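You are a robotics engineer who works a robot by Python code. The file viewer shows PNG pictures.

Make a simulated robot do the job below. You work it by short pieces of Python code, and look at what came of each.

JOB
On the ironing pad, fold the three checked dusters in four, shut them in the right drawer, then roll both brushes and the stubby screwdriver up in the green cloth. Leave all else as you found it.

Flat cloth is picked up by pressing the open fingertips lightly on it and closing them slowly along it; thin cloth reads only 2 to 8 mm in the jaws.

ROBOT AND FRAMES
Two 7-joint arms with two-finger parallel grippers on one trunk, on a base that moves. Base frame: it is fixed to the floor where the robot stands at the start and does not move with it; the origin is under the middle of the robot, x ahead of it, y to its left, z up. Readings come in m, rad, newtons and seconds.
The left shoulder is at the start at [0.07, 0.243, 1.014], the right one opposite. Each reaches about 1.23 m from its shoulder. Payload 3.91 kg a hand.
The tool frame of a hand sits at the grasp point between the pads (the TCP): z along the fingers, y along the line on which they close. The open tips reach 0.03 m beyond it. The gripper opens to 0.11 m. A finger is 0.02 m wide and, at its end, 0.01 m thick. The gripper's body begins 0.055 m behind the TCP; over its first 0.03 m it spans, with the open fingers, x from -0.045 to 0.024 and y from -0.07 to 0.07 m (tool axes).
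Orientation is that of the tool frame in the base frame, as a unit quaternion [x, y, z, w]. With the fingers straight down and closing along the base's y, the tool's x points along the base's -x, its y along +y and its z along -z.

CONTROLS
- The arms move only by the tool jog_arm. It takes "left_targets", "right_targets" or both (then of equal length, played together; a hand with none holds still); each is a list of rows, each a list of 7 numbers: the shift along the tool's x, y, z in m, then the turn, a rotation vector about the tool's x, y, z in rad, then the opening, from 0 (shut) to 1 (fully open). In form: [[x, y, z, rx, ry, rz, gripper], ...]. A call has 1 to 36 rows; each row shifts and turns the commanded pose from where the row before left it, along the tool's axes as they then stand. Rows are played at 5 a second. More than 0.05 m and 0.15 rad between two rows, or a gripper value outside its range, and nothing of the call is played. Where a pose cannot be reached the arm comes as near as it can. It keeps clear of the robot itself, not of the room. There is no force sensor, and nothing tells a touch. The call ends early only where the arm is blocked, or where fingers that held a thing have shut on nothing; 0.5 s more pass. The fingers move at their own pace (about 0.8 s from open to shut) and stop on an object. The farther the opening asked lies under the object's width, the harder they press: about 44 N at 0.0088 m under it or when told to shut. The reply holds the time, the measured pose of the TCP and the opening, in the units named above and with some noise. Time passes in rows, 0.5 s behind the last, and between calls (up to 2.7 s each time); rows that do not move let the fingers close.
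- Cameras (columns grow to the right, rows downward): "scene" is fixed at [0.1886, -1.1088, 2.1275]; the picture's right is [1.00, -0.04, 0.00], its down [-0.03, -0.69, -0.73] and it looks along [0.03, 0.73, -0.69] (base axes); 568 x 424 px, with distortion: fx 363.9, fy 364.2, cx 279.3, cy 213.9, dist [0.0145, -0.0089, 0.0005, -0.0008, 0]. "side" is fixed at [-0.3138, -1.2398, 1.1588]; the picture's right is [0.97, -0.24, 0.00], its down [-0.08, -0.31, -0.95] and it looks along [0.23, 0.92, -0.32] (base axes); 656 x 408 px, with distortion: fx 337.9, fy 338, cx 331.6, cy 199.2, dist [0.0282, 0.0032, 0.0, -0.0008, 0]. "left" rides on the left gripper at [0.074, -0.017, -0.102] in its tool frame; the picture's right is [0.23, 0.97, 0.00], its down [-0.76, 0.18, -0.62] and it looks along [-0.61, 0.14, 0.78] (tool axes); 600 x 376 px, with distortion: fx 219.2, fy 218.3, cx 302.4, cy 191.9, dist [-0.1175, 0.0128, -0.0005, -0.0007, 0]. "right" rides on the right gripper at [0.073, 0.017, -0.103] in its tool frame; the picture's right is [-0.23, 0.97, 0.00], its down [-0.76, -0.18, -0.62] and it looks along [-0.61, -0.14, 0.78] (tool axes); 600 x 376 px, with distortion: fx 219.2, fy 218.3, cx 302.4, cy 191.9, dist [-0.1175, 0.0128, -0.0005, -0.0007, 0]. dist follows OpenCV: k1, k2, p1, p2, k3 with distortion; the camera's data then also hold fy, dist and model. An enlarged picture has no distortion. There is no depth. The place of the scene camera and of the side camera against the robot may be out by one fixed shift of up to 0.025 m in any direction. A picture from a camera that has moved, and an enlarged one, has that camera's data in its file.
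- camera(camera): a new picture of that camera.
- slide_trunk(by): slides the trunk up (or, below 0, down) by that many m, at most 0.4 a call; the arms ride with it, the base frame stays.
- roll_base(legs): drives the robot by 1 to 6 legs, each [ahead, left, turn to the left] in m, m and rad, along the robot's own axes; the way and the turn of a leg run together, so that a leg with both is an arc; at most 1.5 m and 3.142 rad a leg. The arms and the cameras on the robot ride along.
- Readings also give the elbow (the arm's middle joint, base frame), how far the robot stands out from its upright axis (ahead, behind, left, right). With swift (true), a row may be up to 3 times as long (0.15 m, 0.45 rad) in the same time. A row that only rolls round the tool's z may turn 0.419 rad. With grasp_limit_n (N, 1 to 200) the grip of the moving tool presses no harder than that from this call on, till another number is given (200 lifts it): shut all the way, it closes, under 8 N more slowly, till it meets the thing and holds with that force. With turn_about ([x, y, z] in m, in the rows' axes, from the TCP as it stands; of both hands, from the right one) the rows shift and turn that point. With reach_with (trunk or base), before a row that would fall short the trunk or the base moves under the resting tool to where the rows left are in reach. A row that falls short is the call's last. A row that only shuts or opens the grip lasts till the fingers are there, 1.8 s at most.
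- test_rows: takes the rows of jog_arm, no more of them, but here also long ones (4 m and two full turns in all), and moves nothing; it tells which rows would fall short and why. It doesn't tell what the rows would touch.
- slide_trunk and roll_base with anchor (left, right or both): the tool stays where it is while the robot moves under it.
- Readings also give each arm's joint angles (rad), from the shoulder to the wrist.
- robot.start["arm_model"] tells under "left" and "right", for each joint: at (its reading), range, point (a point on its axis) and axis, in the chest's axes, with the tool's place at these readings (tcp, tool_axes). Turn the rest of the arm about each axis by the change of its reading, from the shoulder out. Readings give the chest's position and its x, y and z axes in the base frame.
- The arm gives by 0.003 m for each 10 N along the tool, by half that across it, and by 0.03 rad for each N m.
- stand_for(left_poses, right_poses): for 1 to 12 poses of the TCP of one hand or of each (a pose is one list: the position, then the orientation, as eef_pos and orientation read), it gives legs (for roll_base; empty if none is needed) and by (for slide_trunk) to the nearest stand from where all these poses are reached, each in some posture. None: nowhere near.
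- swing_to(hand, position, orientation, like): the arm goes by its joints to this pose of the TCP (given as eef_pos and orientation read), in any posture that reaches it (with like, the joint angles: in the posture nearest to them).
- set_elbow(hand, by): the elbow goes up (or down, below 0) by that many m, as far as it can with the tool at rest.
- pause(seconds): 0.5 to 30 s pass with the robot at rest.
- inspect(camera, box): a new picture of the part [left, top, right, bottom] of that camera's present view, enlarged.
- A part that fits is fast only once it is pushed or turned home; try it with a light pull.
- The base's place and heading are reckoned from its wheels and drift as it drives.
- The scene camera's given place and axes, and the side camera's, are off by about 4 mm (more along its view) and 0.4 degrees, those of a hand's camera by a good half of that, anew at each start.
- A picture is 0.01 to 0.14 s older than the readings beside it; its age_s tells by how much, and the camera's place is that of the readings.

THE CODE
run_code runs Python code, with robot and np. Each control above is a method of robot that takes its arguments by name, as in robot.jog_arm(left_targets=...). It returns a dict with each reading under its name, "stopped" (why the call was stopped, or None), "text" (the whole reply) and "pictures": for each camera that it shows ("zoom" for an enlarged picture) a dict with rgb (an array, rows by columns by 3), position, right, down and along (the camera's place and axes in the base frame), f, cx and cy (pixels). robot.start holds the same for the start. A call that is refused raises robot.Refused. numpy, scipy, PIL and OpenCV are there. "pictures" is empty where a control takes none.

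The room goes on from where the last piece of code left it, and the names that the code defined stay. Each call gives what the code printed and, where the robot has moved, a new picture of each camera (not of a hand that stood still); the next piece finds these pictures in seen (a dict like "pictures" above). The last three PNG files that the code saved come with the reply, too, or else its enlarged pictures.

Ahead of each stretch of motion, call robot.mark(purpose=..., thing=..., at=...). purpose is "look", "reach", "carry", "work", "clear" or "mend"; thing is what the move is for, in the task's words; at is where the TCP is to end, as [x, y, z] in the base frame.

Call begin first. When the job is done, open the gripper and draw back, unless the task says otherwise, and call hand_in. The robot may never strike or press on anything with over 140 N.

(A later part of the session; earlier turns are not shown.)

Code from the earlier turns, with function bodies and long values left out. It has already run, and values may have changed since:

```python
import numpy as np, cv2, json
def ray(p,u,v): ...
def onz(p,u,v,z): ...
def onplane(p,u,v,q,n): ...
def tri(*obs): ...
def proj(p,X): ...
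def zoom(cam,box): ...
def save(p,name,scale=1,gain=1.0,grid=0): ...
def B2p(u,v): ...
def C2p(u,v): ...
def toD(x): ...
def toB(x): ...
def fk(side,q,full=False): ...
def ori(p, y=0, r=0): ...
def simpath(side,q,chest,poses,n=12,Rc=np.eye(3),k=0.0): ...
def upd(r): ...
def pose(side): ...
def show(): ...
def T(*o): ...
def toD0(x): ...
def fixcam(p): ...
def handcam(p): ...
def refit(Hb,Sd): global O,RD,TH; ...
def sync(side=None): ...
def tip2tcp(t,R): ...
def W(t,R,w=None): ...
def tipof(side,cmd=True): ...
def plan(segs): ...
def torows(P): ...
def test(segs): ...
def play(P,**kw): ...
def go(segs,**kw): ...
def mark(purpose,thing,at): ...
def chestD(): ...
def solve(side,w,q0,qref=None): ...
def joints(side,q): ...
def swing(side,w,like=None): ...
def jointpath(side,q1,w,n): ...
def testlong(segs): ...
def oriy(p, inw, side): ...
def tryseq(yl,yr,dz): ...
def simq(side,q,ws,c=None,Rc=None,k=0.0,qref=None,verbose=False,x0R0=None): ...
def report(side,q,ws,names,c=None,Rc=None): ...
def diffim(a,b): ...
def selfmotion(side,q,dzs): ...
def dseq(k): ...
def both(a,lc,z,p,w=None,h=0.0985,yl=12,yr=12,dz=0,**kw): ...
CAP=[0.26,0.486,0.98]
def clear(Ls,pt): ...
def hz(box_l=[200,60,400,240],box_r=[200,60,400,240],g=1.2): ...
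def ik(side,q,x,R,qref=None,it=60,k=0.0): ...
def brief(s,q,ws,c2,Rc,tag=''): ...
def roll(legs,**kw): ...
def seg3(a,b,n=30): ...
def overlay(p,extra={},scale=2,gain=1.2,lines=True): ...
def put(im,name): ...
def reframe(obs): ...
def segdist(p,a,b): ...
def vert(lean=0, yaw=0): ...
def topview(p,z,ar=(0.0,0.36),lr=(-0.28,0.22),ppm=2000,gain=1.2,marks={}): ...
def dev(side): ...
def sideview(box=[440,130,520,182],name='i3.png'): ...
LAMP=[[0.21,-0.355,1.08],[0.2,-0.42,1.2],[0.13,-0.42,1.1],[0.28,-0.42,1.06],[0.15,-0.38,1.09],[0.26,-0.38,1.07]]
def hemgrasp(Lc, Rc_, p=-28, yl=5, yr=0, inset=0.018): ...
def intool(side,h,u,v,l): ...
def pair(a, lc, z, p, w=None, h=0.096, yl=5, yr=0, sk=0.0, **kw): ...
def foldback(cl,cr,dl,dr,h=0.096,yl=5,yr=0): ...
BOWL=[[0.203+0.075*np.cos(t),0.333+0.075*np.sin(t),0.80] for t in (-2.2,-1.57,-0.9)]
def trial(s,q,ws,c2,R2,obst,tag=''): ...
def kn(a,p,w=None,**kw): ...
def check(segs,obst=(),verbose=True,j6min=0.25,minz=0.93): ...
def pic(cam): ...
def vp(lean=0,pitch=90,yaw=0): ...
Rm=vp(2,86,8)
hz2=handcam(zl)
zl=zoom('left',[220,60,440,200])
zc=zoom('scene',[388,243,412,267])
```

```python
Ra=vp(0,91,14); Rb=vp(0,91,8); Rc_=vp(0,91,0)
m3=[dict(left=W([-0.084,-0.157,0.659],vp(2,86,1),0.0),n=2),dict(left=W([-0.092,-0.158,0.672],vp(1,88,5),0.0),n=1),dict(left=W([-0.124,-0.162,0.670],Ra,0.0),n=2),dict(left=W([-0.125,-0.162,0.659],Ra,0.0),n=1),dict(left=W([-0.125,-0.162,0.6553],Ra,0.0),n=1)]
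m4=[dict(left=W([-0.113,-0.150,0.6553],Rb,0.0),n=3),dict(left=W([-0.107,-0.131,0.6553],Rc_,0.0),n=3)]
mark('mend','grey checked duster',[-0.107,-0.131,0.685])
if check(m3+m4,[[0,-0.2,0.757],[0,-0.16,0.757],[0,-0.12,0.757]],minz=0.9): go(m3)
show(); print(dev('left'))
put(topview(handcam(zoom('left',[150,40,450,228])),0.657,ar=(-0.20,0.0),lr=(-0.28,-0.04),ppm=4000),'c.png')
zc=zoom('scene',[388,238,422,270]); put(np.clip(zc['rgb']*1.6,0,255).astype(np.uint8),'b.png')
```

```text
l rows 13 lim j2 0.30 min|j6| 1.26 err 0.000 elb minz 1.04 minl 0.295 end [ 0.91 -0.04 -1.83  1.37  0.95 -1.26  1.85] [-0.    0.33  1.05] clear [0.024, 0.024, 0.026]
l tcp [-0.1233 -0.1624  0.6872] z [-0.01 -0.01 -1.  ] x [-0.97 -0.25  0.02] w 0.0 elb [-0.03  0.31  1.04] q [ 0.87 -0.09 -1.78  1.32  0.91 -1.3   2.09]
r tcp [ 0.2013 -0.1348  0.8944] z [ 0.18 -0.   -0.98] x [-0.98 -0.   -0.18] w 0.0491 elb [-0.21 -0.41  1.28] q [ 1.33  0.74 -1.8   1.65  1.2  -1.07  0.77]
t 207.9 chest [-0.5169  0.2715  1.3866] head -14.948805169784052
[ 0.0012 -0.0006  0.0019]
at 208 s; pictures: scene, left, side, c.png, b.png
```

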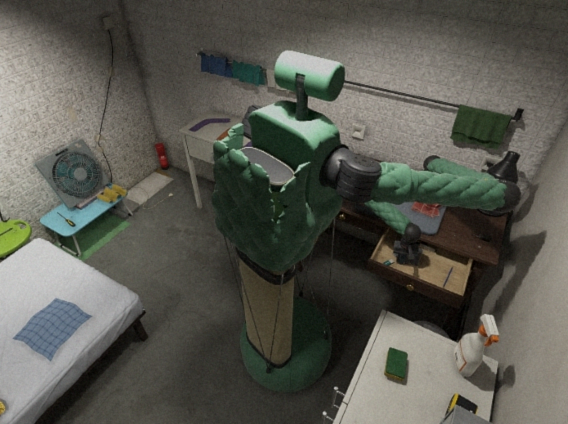

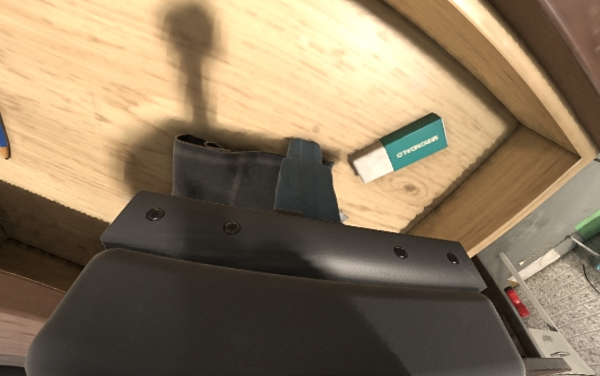

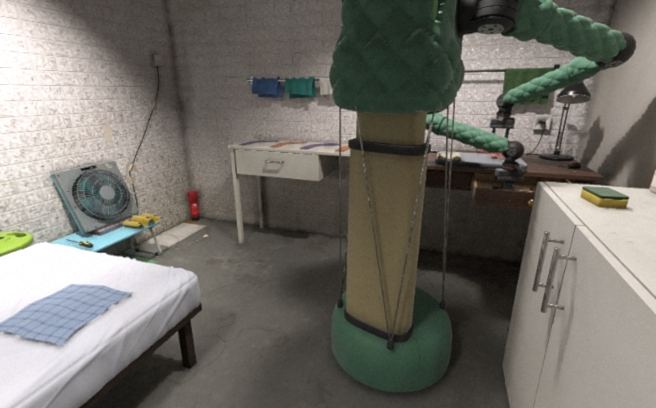

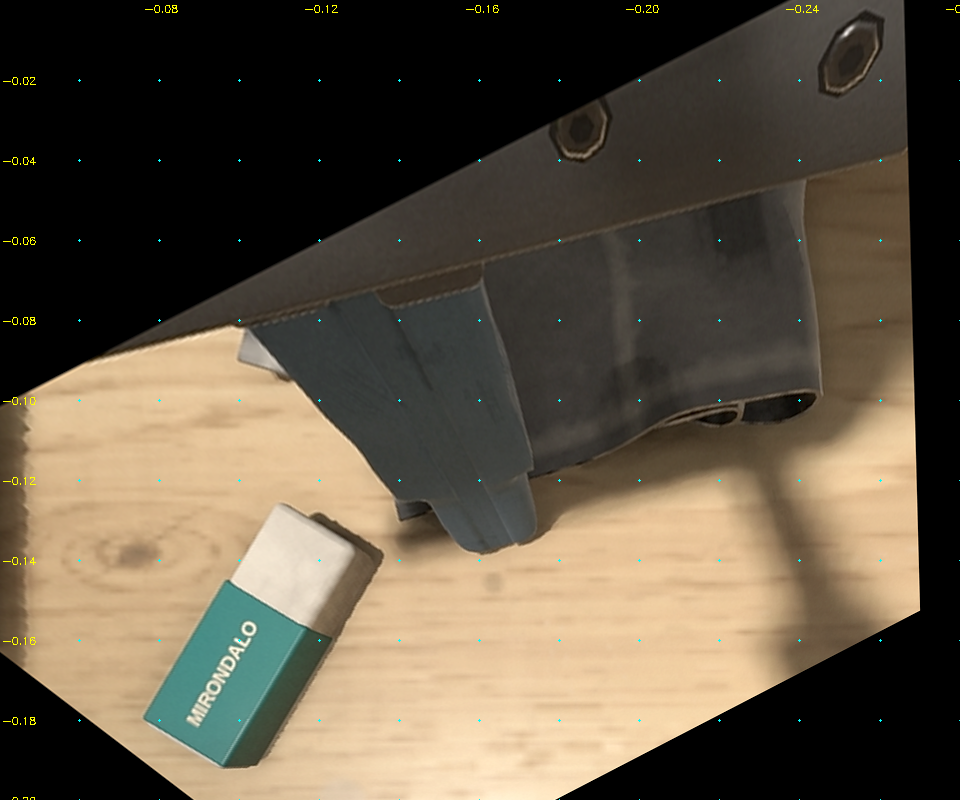

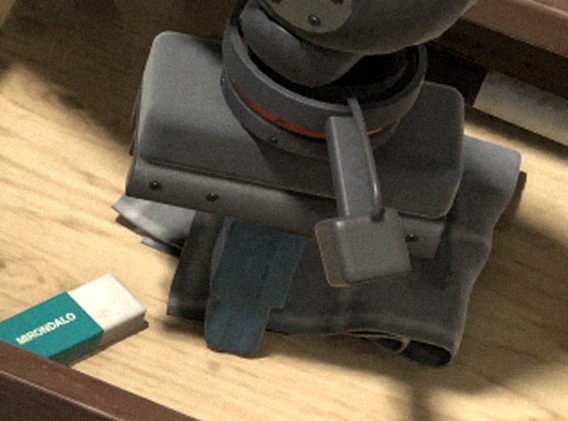

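```python
m4=[dict(left=W([-0.113,-0.152,0.6562],Rb,0.0),n=3),dict(left=W([-0.108,-0.133,0.6562],Rc_,0.0),n=3)]
go(m4)
show(); print(dev('left'))
put(topview(handcam(zoom('left',[150,40,450,228])),0.657,ar=(-0.20,0.0),lr=(-0.28,-0.04),ppm=4000),'c.png')
zc=zoom('scene',[385,235,422,270]); put(np.clip(zc['rgb']*1.6,0,255).astype(np.uint8),'b.png')
```

```text
left off [ 0.0007 -0.0025  0.0007] [-0.005  -0.0012  0.0034]
l tcp [-0.1068 -0.1355  0.6869] z [-0.02 -0.01 -1.  ] x [-1.   -0.    0.02] w 0.0 elb [-0.01  0.33  1.05] q [ 0.91 -0.04 -1.83  1.37  0.94 -1.26  1.86]
r tcp [ 0.2015 -0.1354  0.8939] z [ 0.18 -0.   -0.98] x [-0.98 -0.   -0.18] w 0.0491 elb [-0.21 -0.4   1.28] q [ 1.33  0.74 -1.8   1.65  1.2  -1.07  0.77]
t 209.6 chest [-0.5164  0.2711  1.3874] head -14.948805169784052
[ 0.0007 -0.0025  0.0007]
at 210 s; pictures: scene, left, side, c.png, b.png
```

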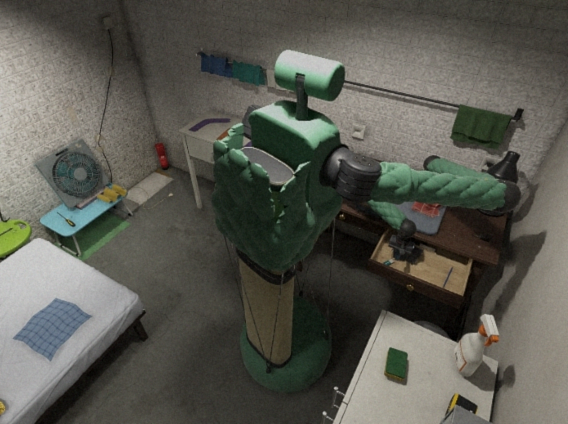

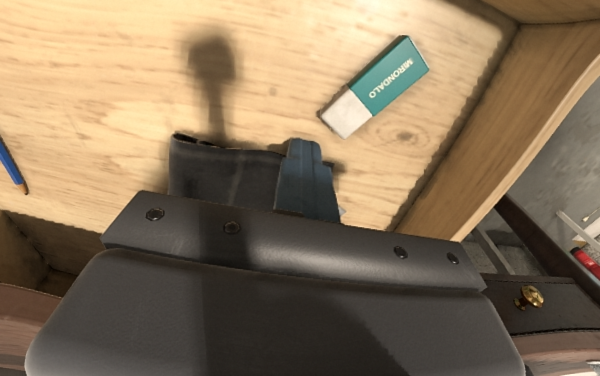

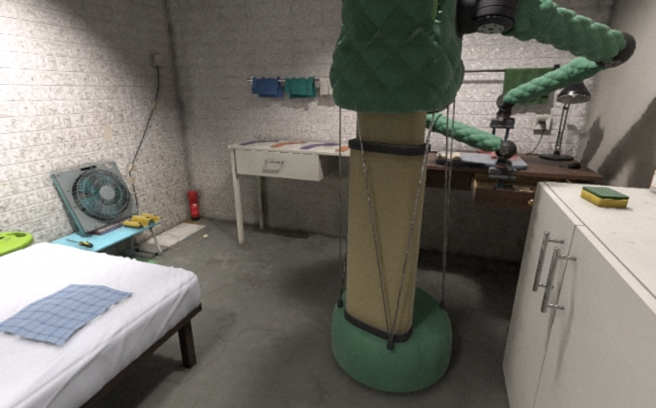

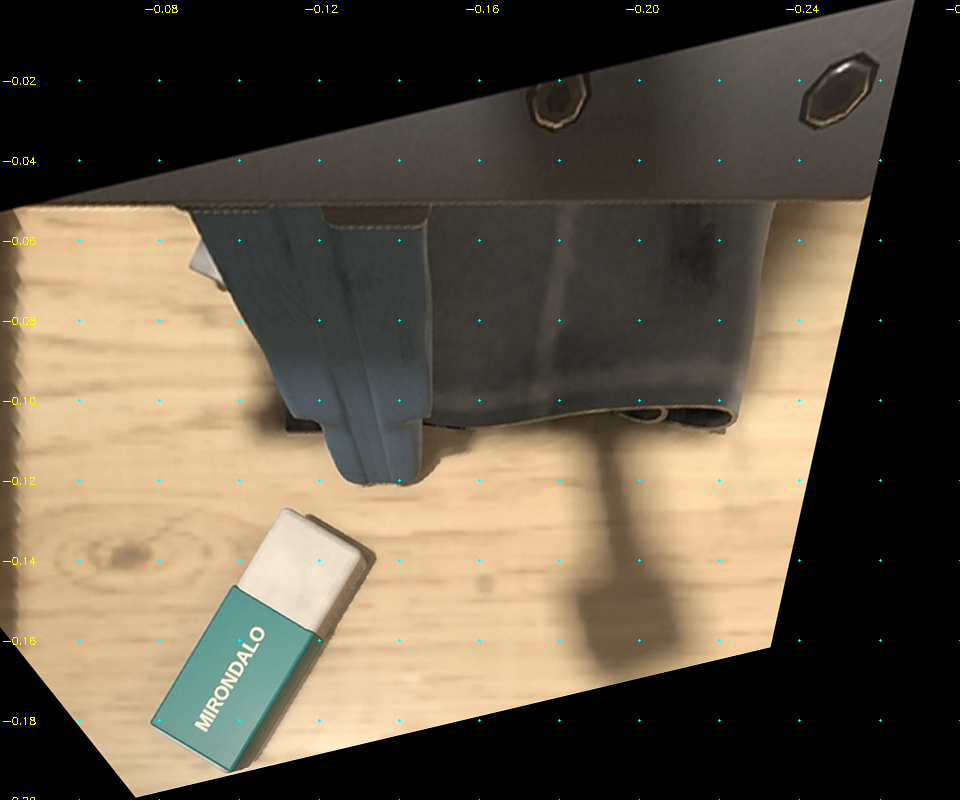

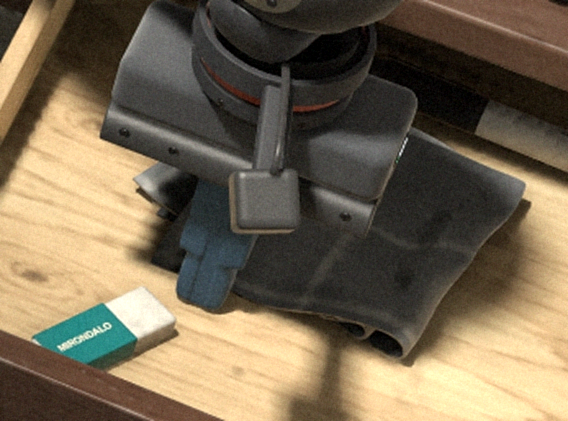

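```python
Rp=vp(9,90,-90)
m5=[dict(left=W([-0.107,-0.131,0.672],vp(2,90,-15),0.012),n=2),dict(left=W([-0.100,-0.123,0.674],Rp,0.026),n=4,vr=0.38),dict(left=W([-0.100,-0.122,0.663],Rp,0.026),n=1),dict(left=W([-0.100,-0.122,0.6585],Rp,0.026),n=1)]
m5[1]=dict(left=W([-0.100,-0.123,0.674],Rp,0.026))
m6=[dict(left=W([-0.090,-0.122,0.657],Rp,0.006),n=6),dict(left=W([-0.088,-0.122,0.657],Rp,0.0),n=2)]
m7=[dict(left=W([-0.085,-0.118,0.685],vp(5,90,-92),0.0),n=2),dict(left=W([-0.058,-0.097,0.680],vp(5,90,-102),0.0),n=3),dict(left=W([-0.056,-0.096,0.664],vp(8,90,-102),0.0),n=2)]
mark('mend','grey checked duster',[-0.093,-0.122,0.688])
ok=check(m5+m6+m7,[[0,-0.2,0.757],[0,-0.16,0.757],[0,-0.12,0.757],[0,-0.08,0.757],[0,-0.04,0.757]],minz=0.9)
```

```text
l rows 29 lim j2 0.27 min|j6| 1.04 err 0.000 elb minz 1.06 minl 0.269 end [ 1.18 -0.07 -2.16  1.46  1.03 -1.04  0.32] [0.06 0.3  1.17] clear [0.045, 0.012, 0.002, 0.0, 0.029]
NOT OK
at 210 s; pictures: none, as the robot has not moved
```

```python
m7=[dict(left=W([-0.085,-0.118,0.683],vp(16,90,-92),0.0),n=2),dict(left=W([-0.060,-0.098,0.680],vp(26,90,-100),0.0),n=3),dict(left=W([-0.057,-0.096,0.667],vp(28,90,-100),0.0),n=2)]
ok=check(m5+m6+m7,[[0,-0.2,0.757],[0,-0.16,0.757],[0,-0.12,0.757],[0,-0.08,0.757],[0,-0.04,0.757]],minz=0.9)
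if ok:
    go(m5); show(); print(dev('left'))
    zl=zoom('left',[200,70,420,208]); put(zl['rgb'],'a.png')
    put(topview(handcam(zoom('left',[150,40,450,228])),0.657,ar=(-0.18,0.04),lr=(-0.24,-0.02),ppm=4000),'c.png')
```

```text
l rows 29 lim j2 0.25 min|j6| 1.11 err 0.000 elb minz 1.06 minl 0.258 end [ 1.2  -0.16 -2.29  1.52  0.69 -1.21  0.69] [0.05 0.26 1.17] clear [0.046, 0.033, 0.025, 0.026, 0.046]
l tcp [-0.1035 -0.1221  0.6885] z [ 0.16  0.   -0.99] x [-0.  1.  0.] w 0.0248 elb [0.03 0.27 1.14] q [ 1.13 -0.14 -2.14  1.43  0.98 -1.13  0.57]
r tcp [ 0.2013 -0.1349  0.8944] z [ 0.18 -0.   -0.98] x [-0.98 -0.   -0.18] w 0.0491 elb [-0.21 -0.4   1.28] q [ 1.33  0.74 -1.8   1.66  1.2  -1.07  0.78]
t 212.7 chest [-0.5163  0.2712  1.3874] head -14.948805169784052
[ 0.0011 -0.0001  0.0004]
at 213 s; pictures: scene, left, side, a.png, c.png
```

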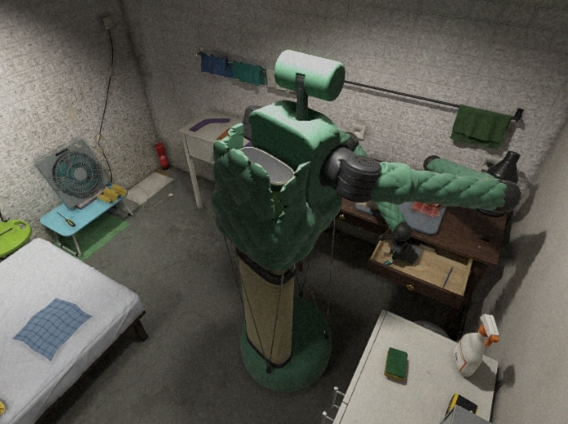

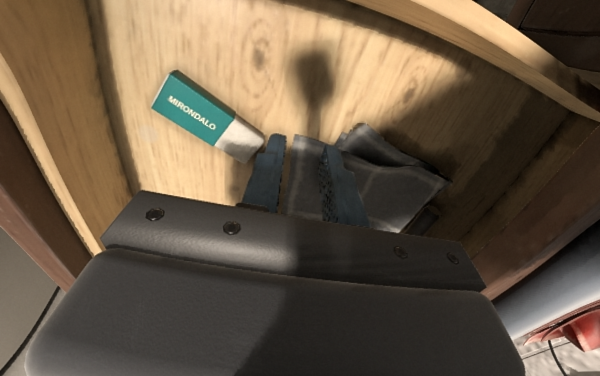

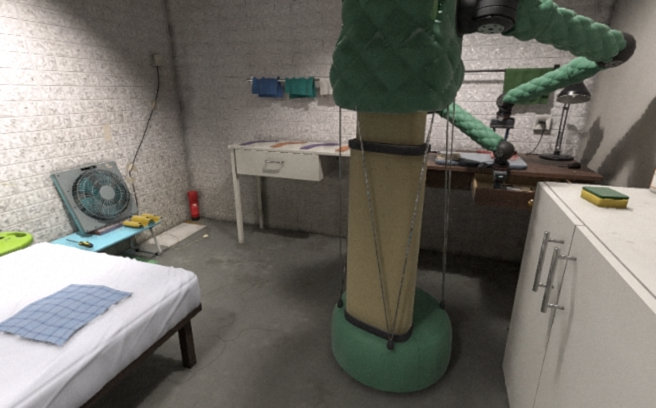

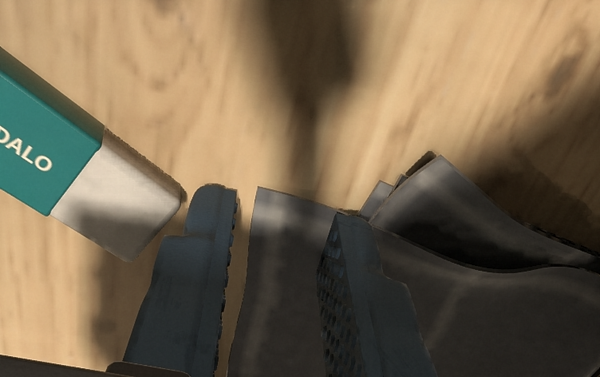

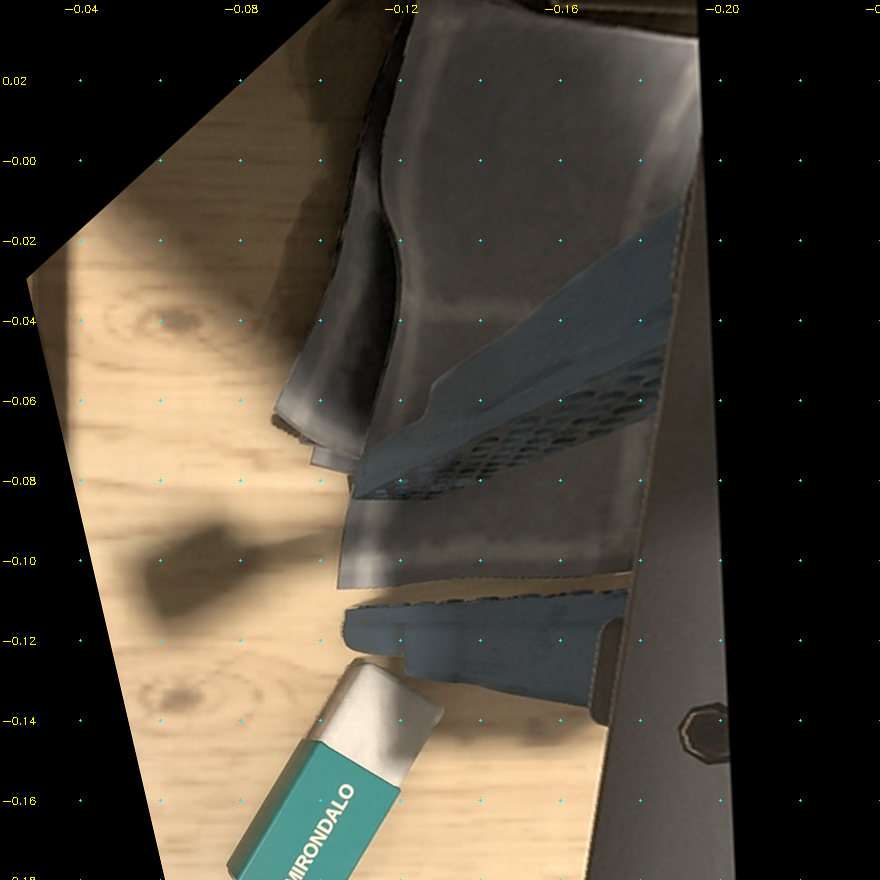

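```python
m6=[dict(left=W([-0.100,-0.122,0.6575],Rp,0.026),n=1),dict(left=W([-0.090,-0.122,0.6560],Rp,0.006),n=6),dict(left=W([-0.088,-0.122,0.6560],Rp,0.0),n=2)]
go(m6); show(); print(dev('left'))
zl=zoom('left',[200,70,420,208]); put(zl['rgb'],'a.png')
```

```text
l tcp [-0.0927 -0.1227  0.6865] z [ 0.15 -0.   -0.99] x [-0.  1. -0.] w 0.0 elb [0.03 0.28 1.14] q [ 1.13 -0.13 -2.14  1.41  0.99 -1.12  0.55]
r tcp [ 0.2011 -0.1354  0.8941] z [ 0.18 -0.   -0.98] x [-0.98 -0.   -0.18] w 0.0491 elb [-0.21 -0.41  1.28] q [ 1.33  0.74 -1.8   1.65  1.2  -1.07  0.77]
t 214.8 chest [-0.5168  0.2708  1.3871] head -14.948805169784052
[-0.     -0.0007  0.0009]
at 215 s; pictures: scene, left, side, a.png
```

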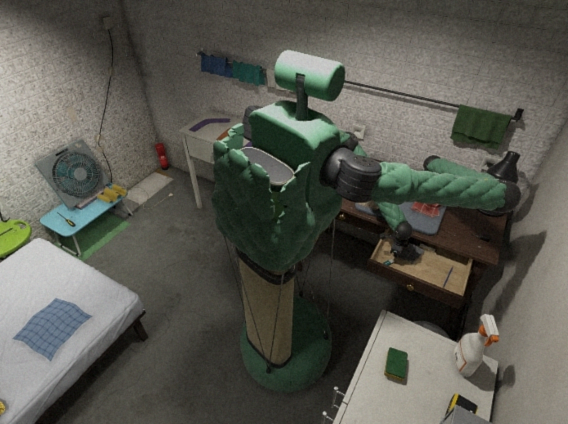

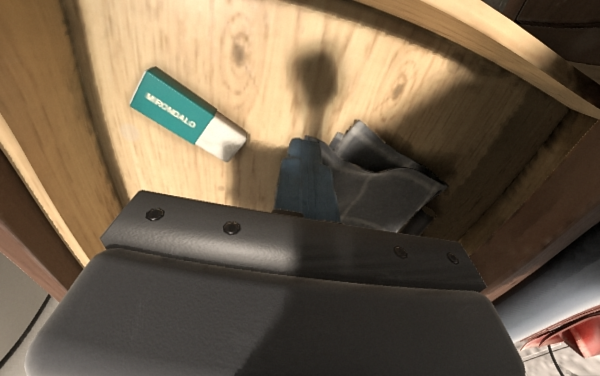

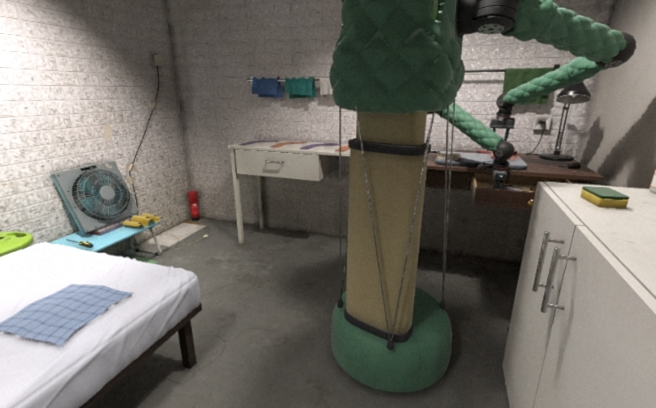

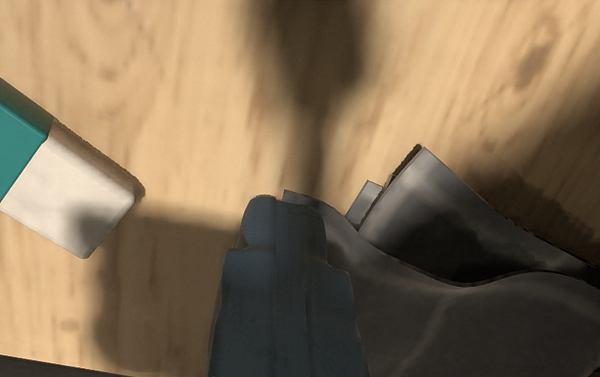

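```python
c1_=[dict(left=W([-0.085,-0.112,0.6560],Rp,0.0),n=2),dict(left=W([-0.087,-0.112,0.68],Rp,0.0),n=2),dict(left=W([-0.10,-0.10,0.76],vp(4,90,-55),0.02))]
mark('clear','grey checked duster',[-0.10,-0.10,0.79])
if check(c1_,[[0,-0.12,0.757],[0,-0.08,0.757]],minz=0.9): go(c1_)
show()
pl=pic('left'); put(topview(pl,0.659,ar=(-0.18,0.06),lr=(-0.28,-0.02),ppm=3000),'c.png')
zc=zoom('scene',[385,232,425,270]); put(np.clip(zc['rgb']*1.5,0,255).astype(np.uint8),'b.png')
```

```text
l rows 9 lim j2 0.28 min|j6| 1.12 err 0.000 elb minz 1.14 minl 0.277 end [ 1.16 -0.01 -1.95  1.61  1.09 -1.31  1.09] [0.07 0.32 1.16] clear [0.03, 0.03]
left off [ 0.0007 -0.0002 -0.003 ] [-0.001  -0.0034  0.0049]
l tcp [-0.101  -0.1014  0.7869] z [ 0.06  0.04 -1.  ] x [-0.58  0.82 -0.  ] w 0.02 elb [0.06 0.33 1.16] q [ 1.17 -0.02 -1.96  1.61  1.08 -1.3   1.11]
r tcp [ 0.2015 -0.1355  0.894 ] z [ 0.18 -0.   -0.98] x [-0.98 -0.   -0.18] w 0.0491 elb [-0.21 -0.41  1.28] q [ 1.33  0.74 -1.8   1.66  1.2  -1.07  0.78]
t 217.2 chest [-0.5154  0.2706  1.3866] head -14.948805169784052
at 217 s; pictures: scene, left, side, c.png, b.png
```

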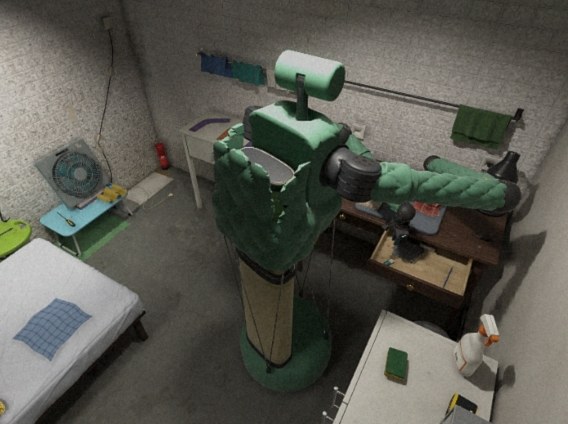

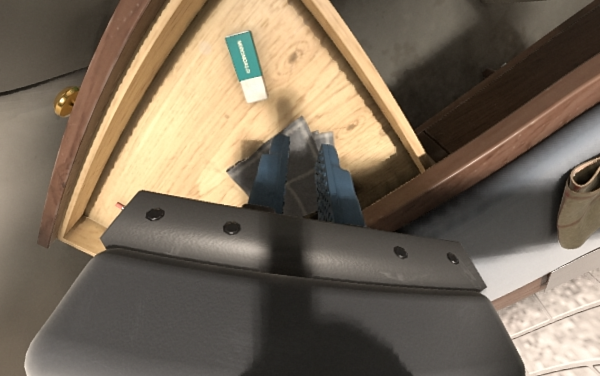

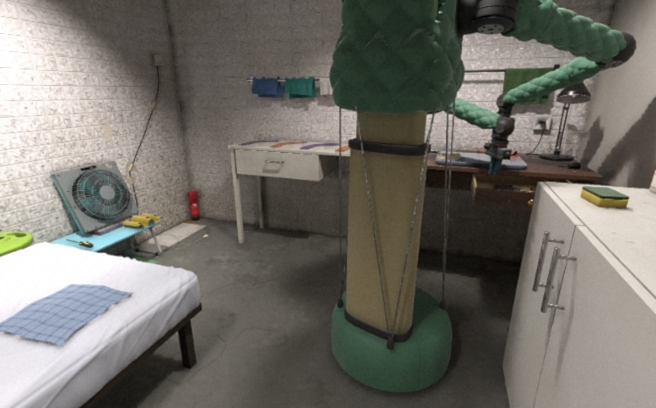

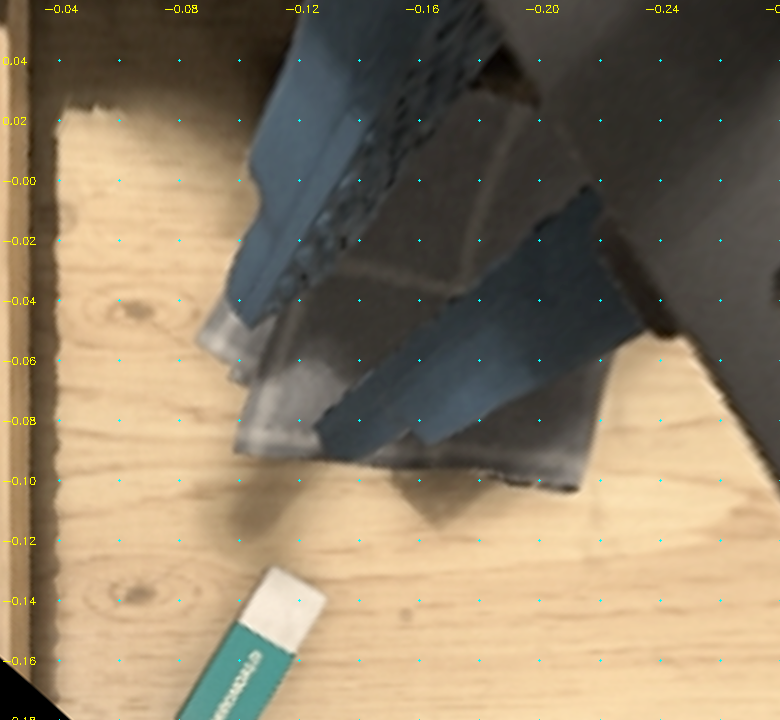

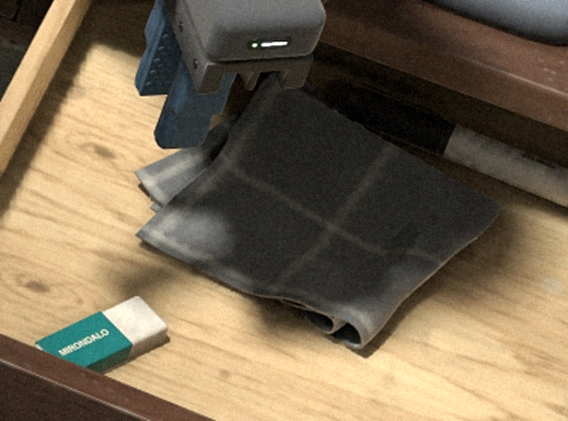

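```python
c2_=[dict(left=W([-0.08,-0.04,0.83],vp(0,90,-35),0.03)),dict(left=W([0.03,0.10,0.865],vp(-8,90,-10),0.04)),dict(left=W([0.095,0.168,0.845],vp(-12,90,0),0.045))]
mark('reach','beige checked duster',[0.10,0.17,0.82])
if check(c2_,[CAP]+list(BOWL),minz=0.9): go(c2_)
show()
pl=pic('left'); put(topview(pl,0.787,ar=(0.0,0.22),lr=(0.02,0.24),ppm=3500),'c.png')
zl=zoom('left',[140,40,400,203]); put(zl['rgb'],'a.png')
zs=zoom('side',[432,145,468,168]); put(zs['rgb'],'b.png')
```

```text
l rows 11 lim j2 0.41 min|j6| 1.10 err 0.000 elb minz 1.17 minl 0.336 end [ 1.16  0.69 -1.72  1.95  1.1  -1.1   1.6 ] [0.07 0.69 1.21] clear [0.18, 0.075, 0.106, 0.154]
l tcp [0.0955 0.1754 0.8726] z [ 0.01 -0.21 -0.98] x [-1. -0. -0.] w 0.0452 elb [0.07 0.7  1.21] q [ 1.16  0.69 -1.73  1.96  1.08 -1.11  1.62]
r tcp [ 0.2015 -0.1344  0.8942] z [ 0.18 -0.   -0.98] x [-0.98 -0.   -0.18] w 0.0491 elb [-0.22 -0.41  1.28] q [ 1.33  0.74 -1.8   1.65  1.2  -1.06  0.77]
t 219.8 chest [-0.5145  0.2756  1.3877] head -14.948805169784052
at 220 s; pictures: scene, left, side, c.png, a.png, b.png
```

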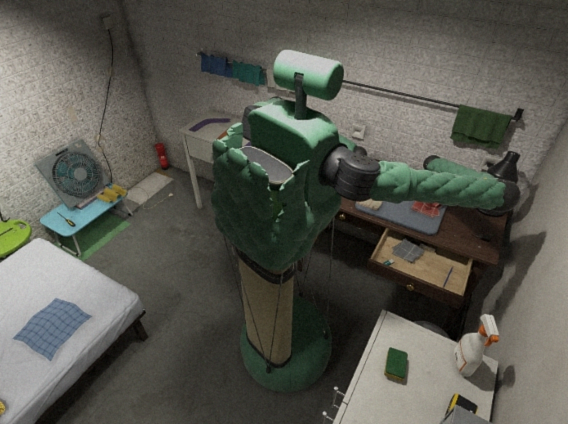

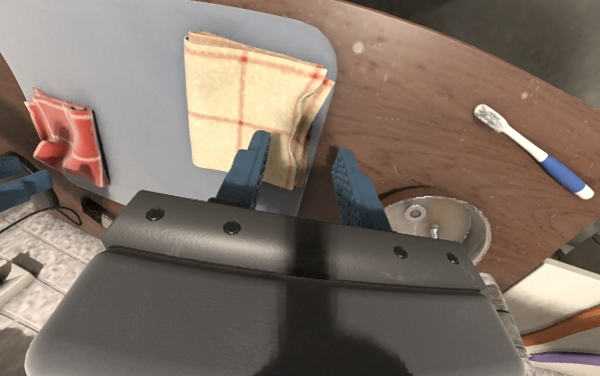

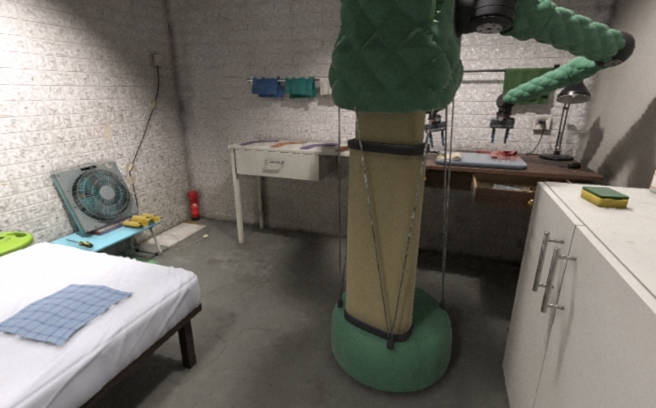

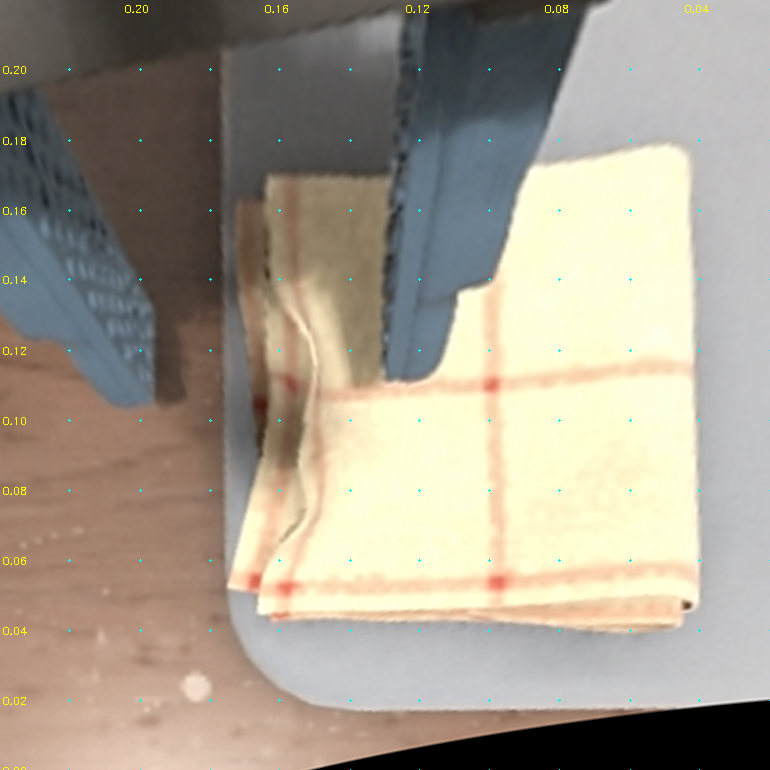

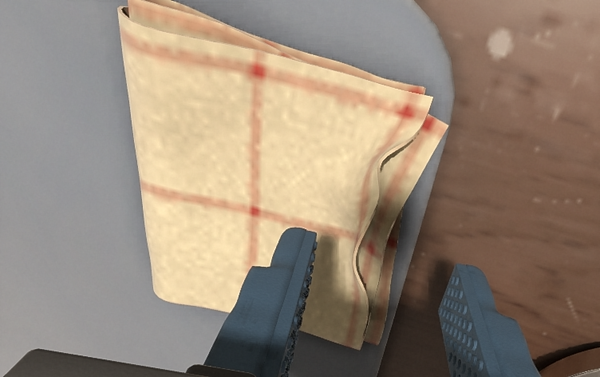

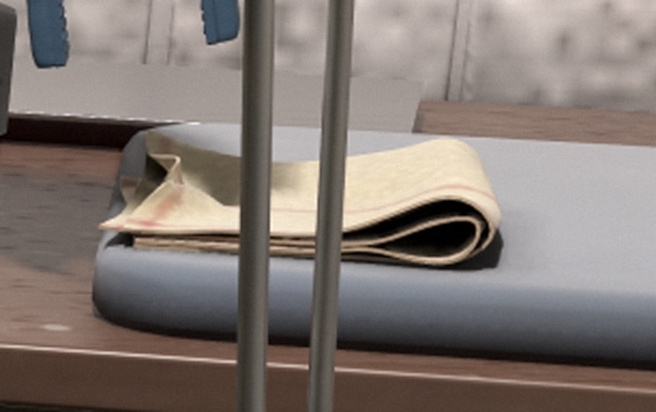

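```python
e1=[dict(left=W([0.10,0.156,0.80],vp(-6,90),0.046),n=2),dict(left=W([0.10,0.153,0.788],vp(-5.5,90),0.046),n=1),dict(left=W([0.10,0.153,0.7842],vp(-5.5,90),0.046),n=1)]
e2=[dict(left=W([0.10,0.1425,0.7842],vp(-6.5,90),0.025),n=5),dict(left=W([0.10,0.134,0.7850],vp(-10,90),0.006),n=5),dict(left=W([0.10,0.133,0.7850],vp(-10,90),0.0),n=2)]
e3=[dict(left=W([0.10,0.12,0.83],vp(-10,90),0.0),n=2),dict(left=W([0.095,0.085,0.90],vp(-8,90),0.0),n=2),dict(left=W([0.05,0.03,0.935],vp(-5,90),0.0),n=2),dict(left=W([-0.10,-0.15,0.90],vp(-5,90),0.0)),dict(left=W([-0.15,-0.255,0.82],vp(-8,90),0.0)),dict(left=W([-0.15,-0.26,0.765],vp(-10,90),0.0)),dict(left=W([-0.15,-0.17,0.668],vp(-35,90),0.0))]
mark('reach','beige checked duster',[0.10,0.156,0.814])
if check(e1+e2+e3,[CAP]+list(BOWL),minz=0.9):
    go(e1); print(dev('left'))
    mark('work','beige checked duster',[0.10,0.138,0.815])
    go(e2); print(dev('left')); show()
    zl=zoom('left',[180,40,440,203]); put(zl['rgb'],'a.png')
    zs=zoom('side',[432,143,472,168]); put(zs['rgb'],'b.png')
```

```text
l rows 38 lim j2 0.20 min|j6| 0.74 err 0.000 elb minz 1.02 minl 0.240 end [ 0.84  0.09 -1.86  1.56  0.49 -0.74  2.12] [-0.01  0.41  1.02] clear [0.158, 0.07, 0.089, 0.129]
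[0.0002 0.0003 0.0008]
[0.0005 0.0015 0.0019]
l tcp [0.1005 0.1397 0.8164] z [ 0.   -0.17 -0.99] x [-1. -0. -0.] w 0.0041 elb [0.08 0.65 1.17] q [ 1.11  0.59 -1.75  1.83  1.05 -1.1   1.62]
r tcp [ 0.2014 -0.1349  0.8941] z [ 0.18 -0.   -0.98] x [-0.98 -0.   -0.18] w 0.0491 elb [-0.21 -0.41  1.28] q [ 1.33  0.74 -1.8   1.65  1.21 -1.07  0.77]
t 223.6 chest [-0.5156  0.275   1.3862] head -14.948805169784052
at 224 s; pictures: scene, left, side, a.png, b.png
```

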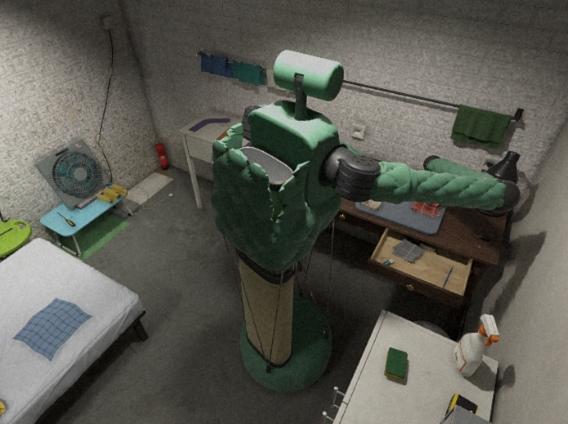

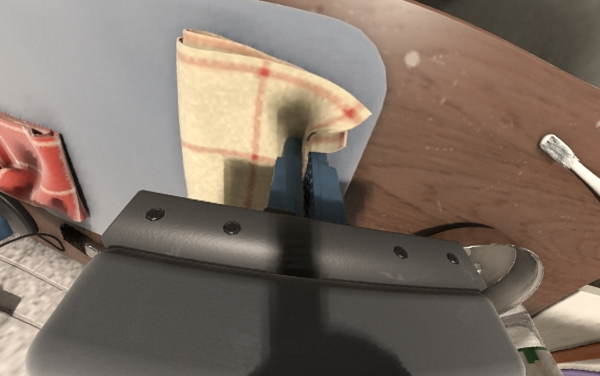

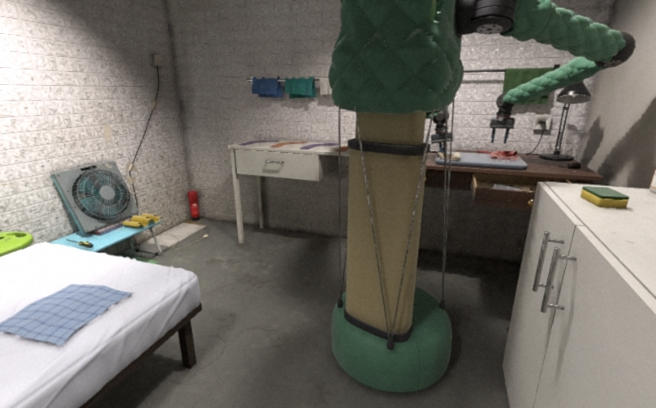

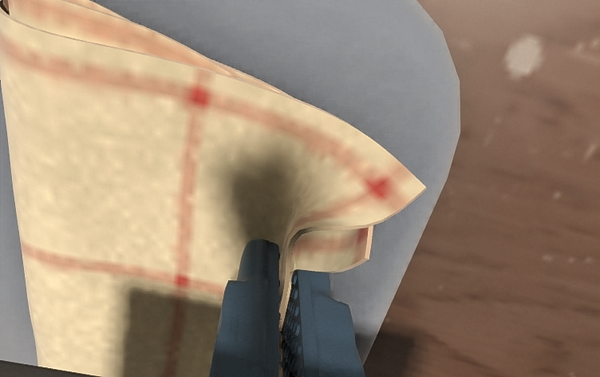

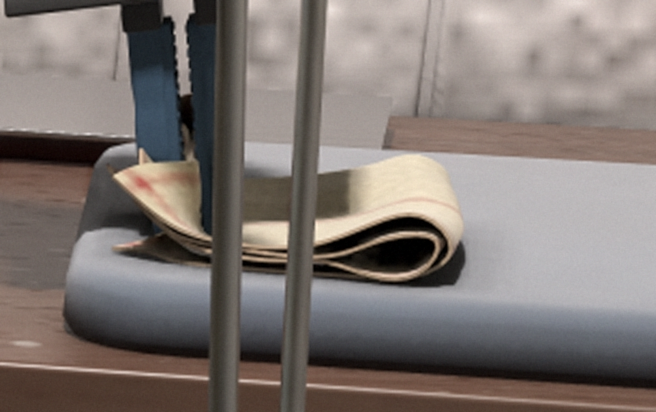

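```python
mark('carry','beige checked duster',[-0.15,-0.26,0.795])
go([dict(left=W([0.10,0.128,0.815],vp(-10,90),0.0),n=2)]); show()
zl=zoom('left',[180,40,440,203]); put(zl['rgb'],'a.png')
zs=zoom('side',[432,140,472,165]); put(zs['rgb'],'b.png')
```

```text
l tcp [0.1004 0.1331 0.8429] z [ 0.   -0.17 -0.99] x [-1. -0. -0.] w 0.0039 elb [0.08 0.65 1.19] q [ 1.14  0.59 -1.74  1.86  1.08 -1.12  1.63]
r tcp [ 0.2014 -0.1353  0.8942] z [ 0.18 -0.   -0.98] x [-0.98 -0.   -0.18] w 0.0491 elb [-0.22 -0.41  1.28] q [ 1.33  0.74 -1.8   1.66  1.2  -1.07  0.77]
t 224.5 chest [-0.5146  0.2744  1.3866] head -14.948805169784052
at 225 s; pictures: scene, left, side, a.png, b.png
```

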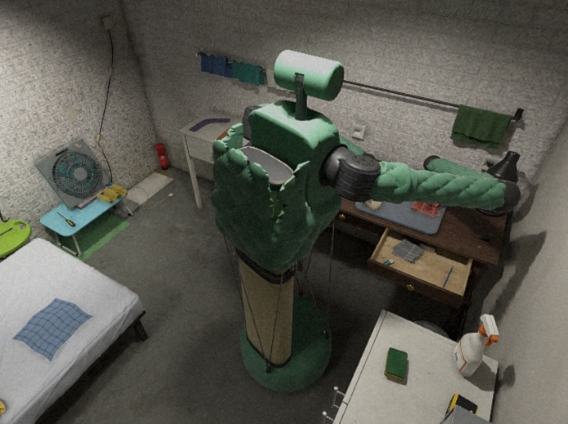

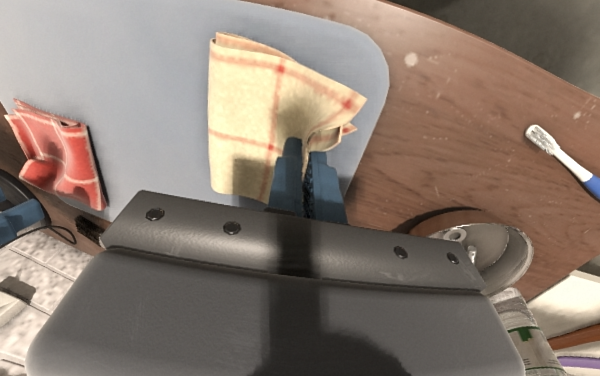

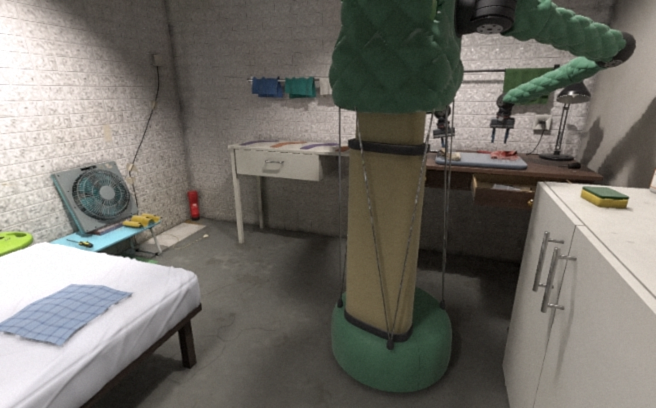

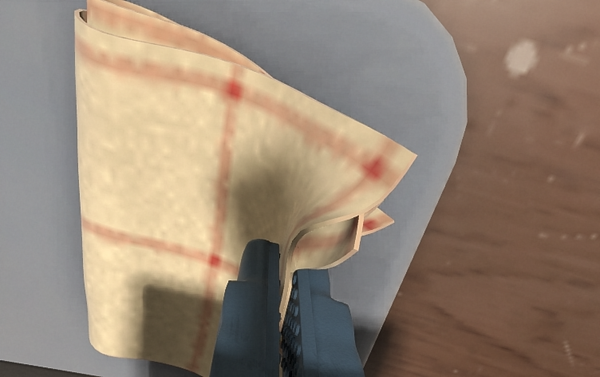

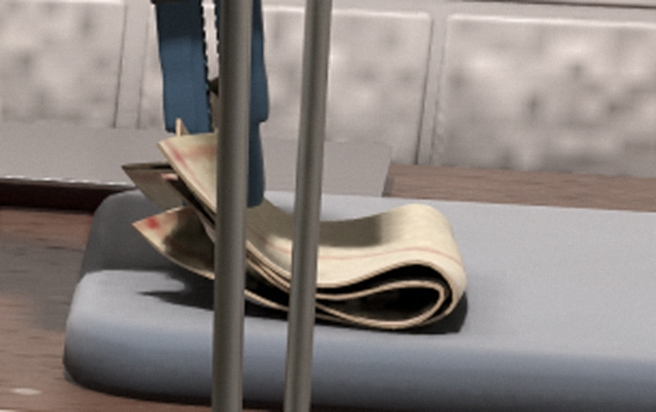

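```python
e3=[dict(left=W([0.098,0.10,0.87],vp(-10,90),0.0),n=2),dict(left=W([0.085,0.075,0.915],vp(-8,90),0.0),right=W([0.202,-0.16,0.862],vp(2,84),0.05),n=2),dict(left=W([0.02,0.035,0.925],vp(-6,90),0.0),right=W([0.20,-0.195,0.858],vp(5,86),0.05),n=2),dict(left=W([-0.085,-0.08,0.905],vp(-5,90),0.0),right=W([0.195,-0.22,0.855],vp(7,88),0.05)),dict(left=W([-0.145,-0.22,0.85],vp(-8,90),0.0)),dict(left=W([-0.15,-0.258,0.79],vp(-10,90),0.0))]
if check(e3,[CAP]+list(LAMP),minz=0.9): go(e3)
show()
zs=zoom('side',[490,150,550,200]); put(zs['rgb'],'a.png')
zc=zoom('scene',[375,225,455,300]); put(np.clip(zc['rgb']*1.3,0,255).astype(np.uint8),'b.png')
pl=pic('left'); put(topview(pl,0.657,ar=(-0.28,0.04),lr=(-0.46,-0.02),ppm=2000),'c.png')
```

```text
l rows 16 lim j2 0.21 min|j6| 1.14 err 0.000 elb minz 1.11 minl 0.245 end [ 1.04 -0.19 -1.79  1.41  0.99 -1.24  1.98] [0.   0.25 1.11] clear [0.174, 0.315, 0.374, 0.288, 0.402, 0.277, 0.369]
r rows 16 lim j3 0.77 min|j6| 1.07 err 0.000 elb minz 1.27 minl -0.428 end [ 1.31  0.81 -1.76  1.5   1.5  -1.1   0.45] [-0.24 -0.43  1.27] clear [0.552, 0.053, 0.134, 0.084, 0.136, 0.055, 0.097]
left off [ 0.0013  0.0001 -0.0038] [ 0.0008 -0.0028  0.0029]
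l tcp [-0.1487 -0.2527  0.8157] z [ 0.   -0.17 -0.98] x [-1. -0. -0.] w 0.0039 elb [0.   0.25 1.12] q [ 1.04 -0.18 -1.79  1.42  0.98 -1.23  1.99]
r tcp [ 0.1957 -0.2239  0.8844] z [ 0.03  0.12 -0.99] x [-1.    0.01 -0.03] w 0.0491 elb [-0.24 -0.42  1.28] q [ 1.31  0.8  -1.76  1.5   1.5  -1.1   0.46]
t 228.3 chest [-0.5162  0.269   1.3869] head -14.948805169784052
at 229 s; pictures: scene, right, left, side, a.png, b.png, c.png
```

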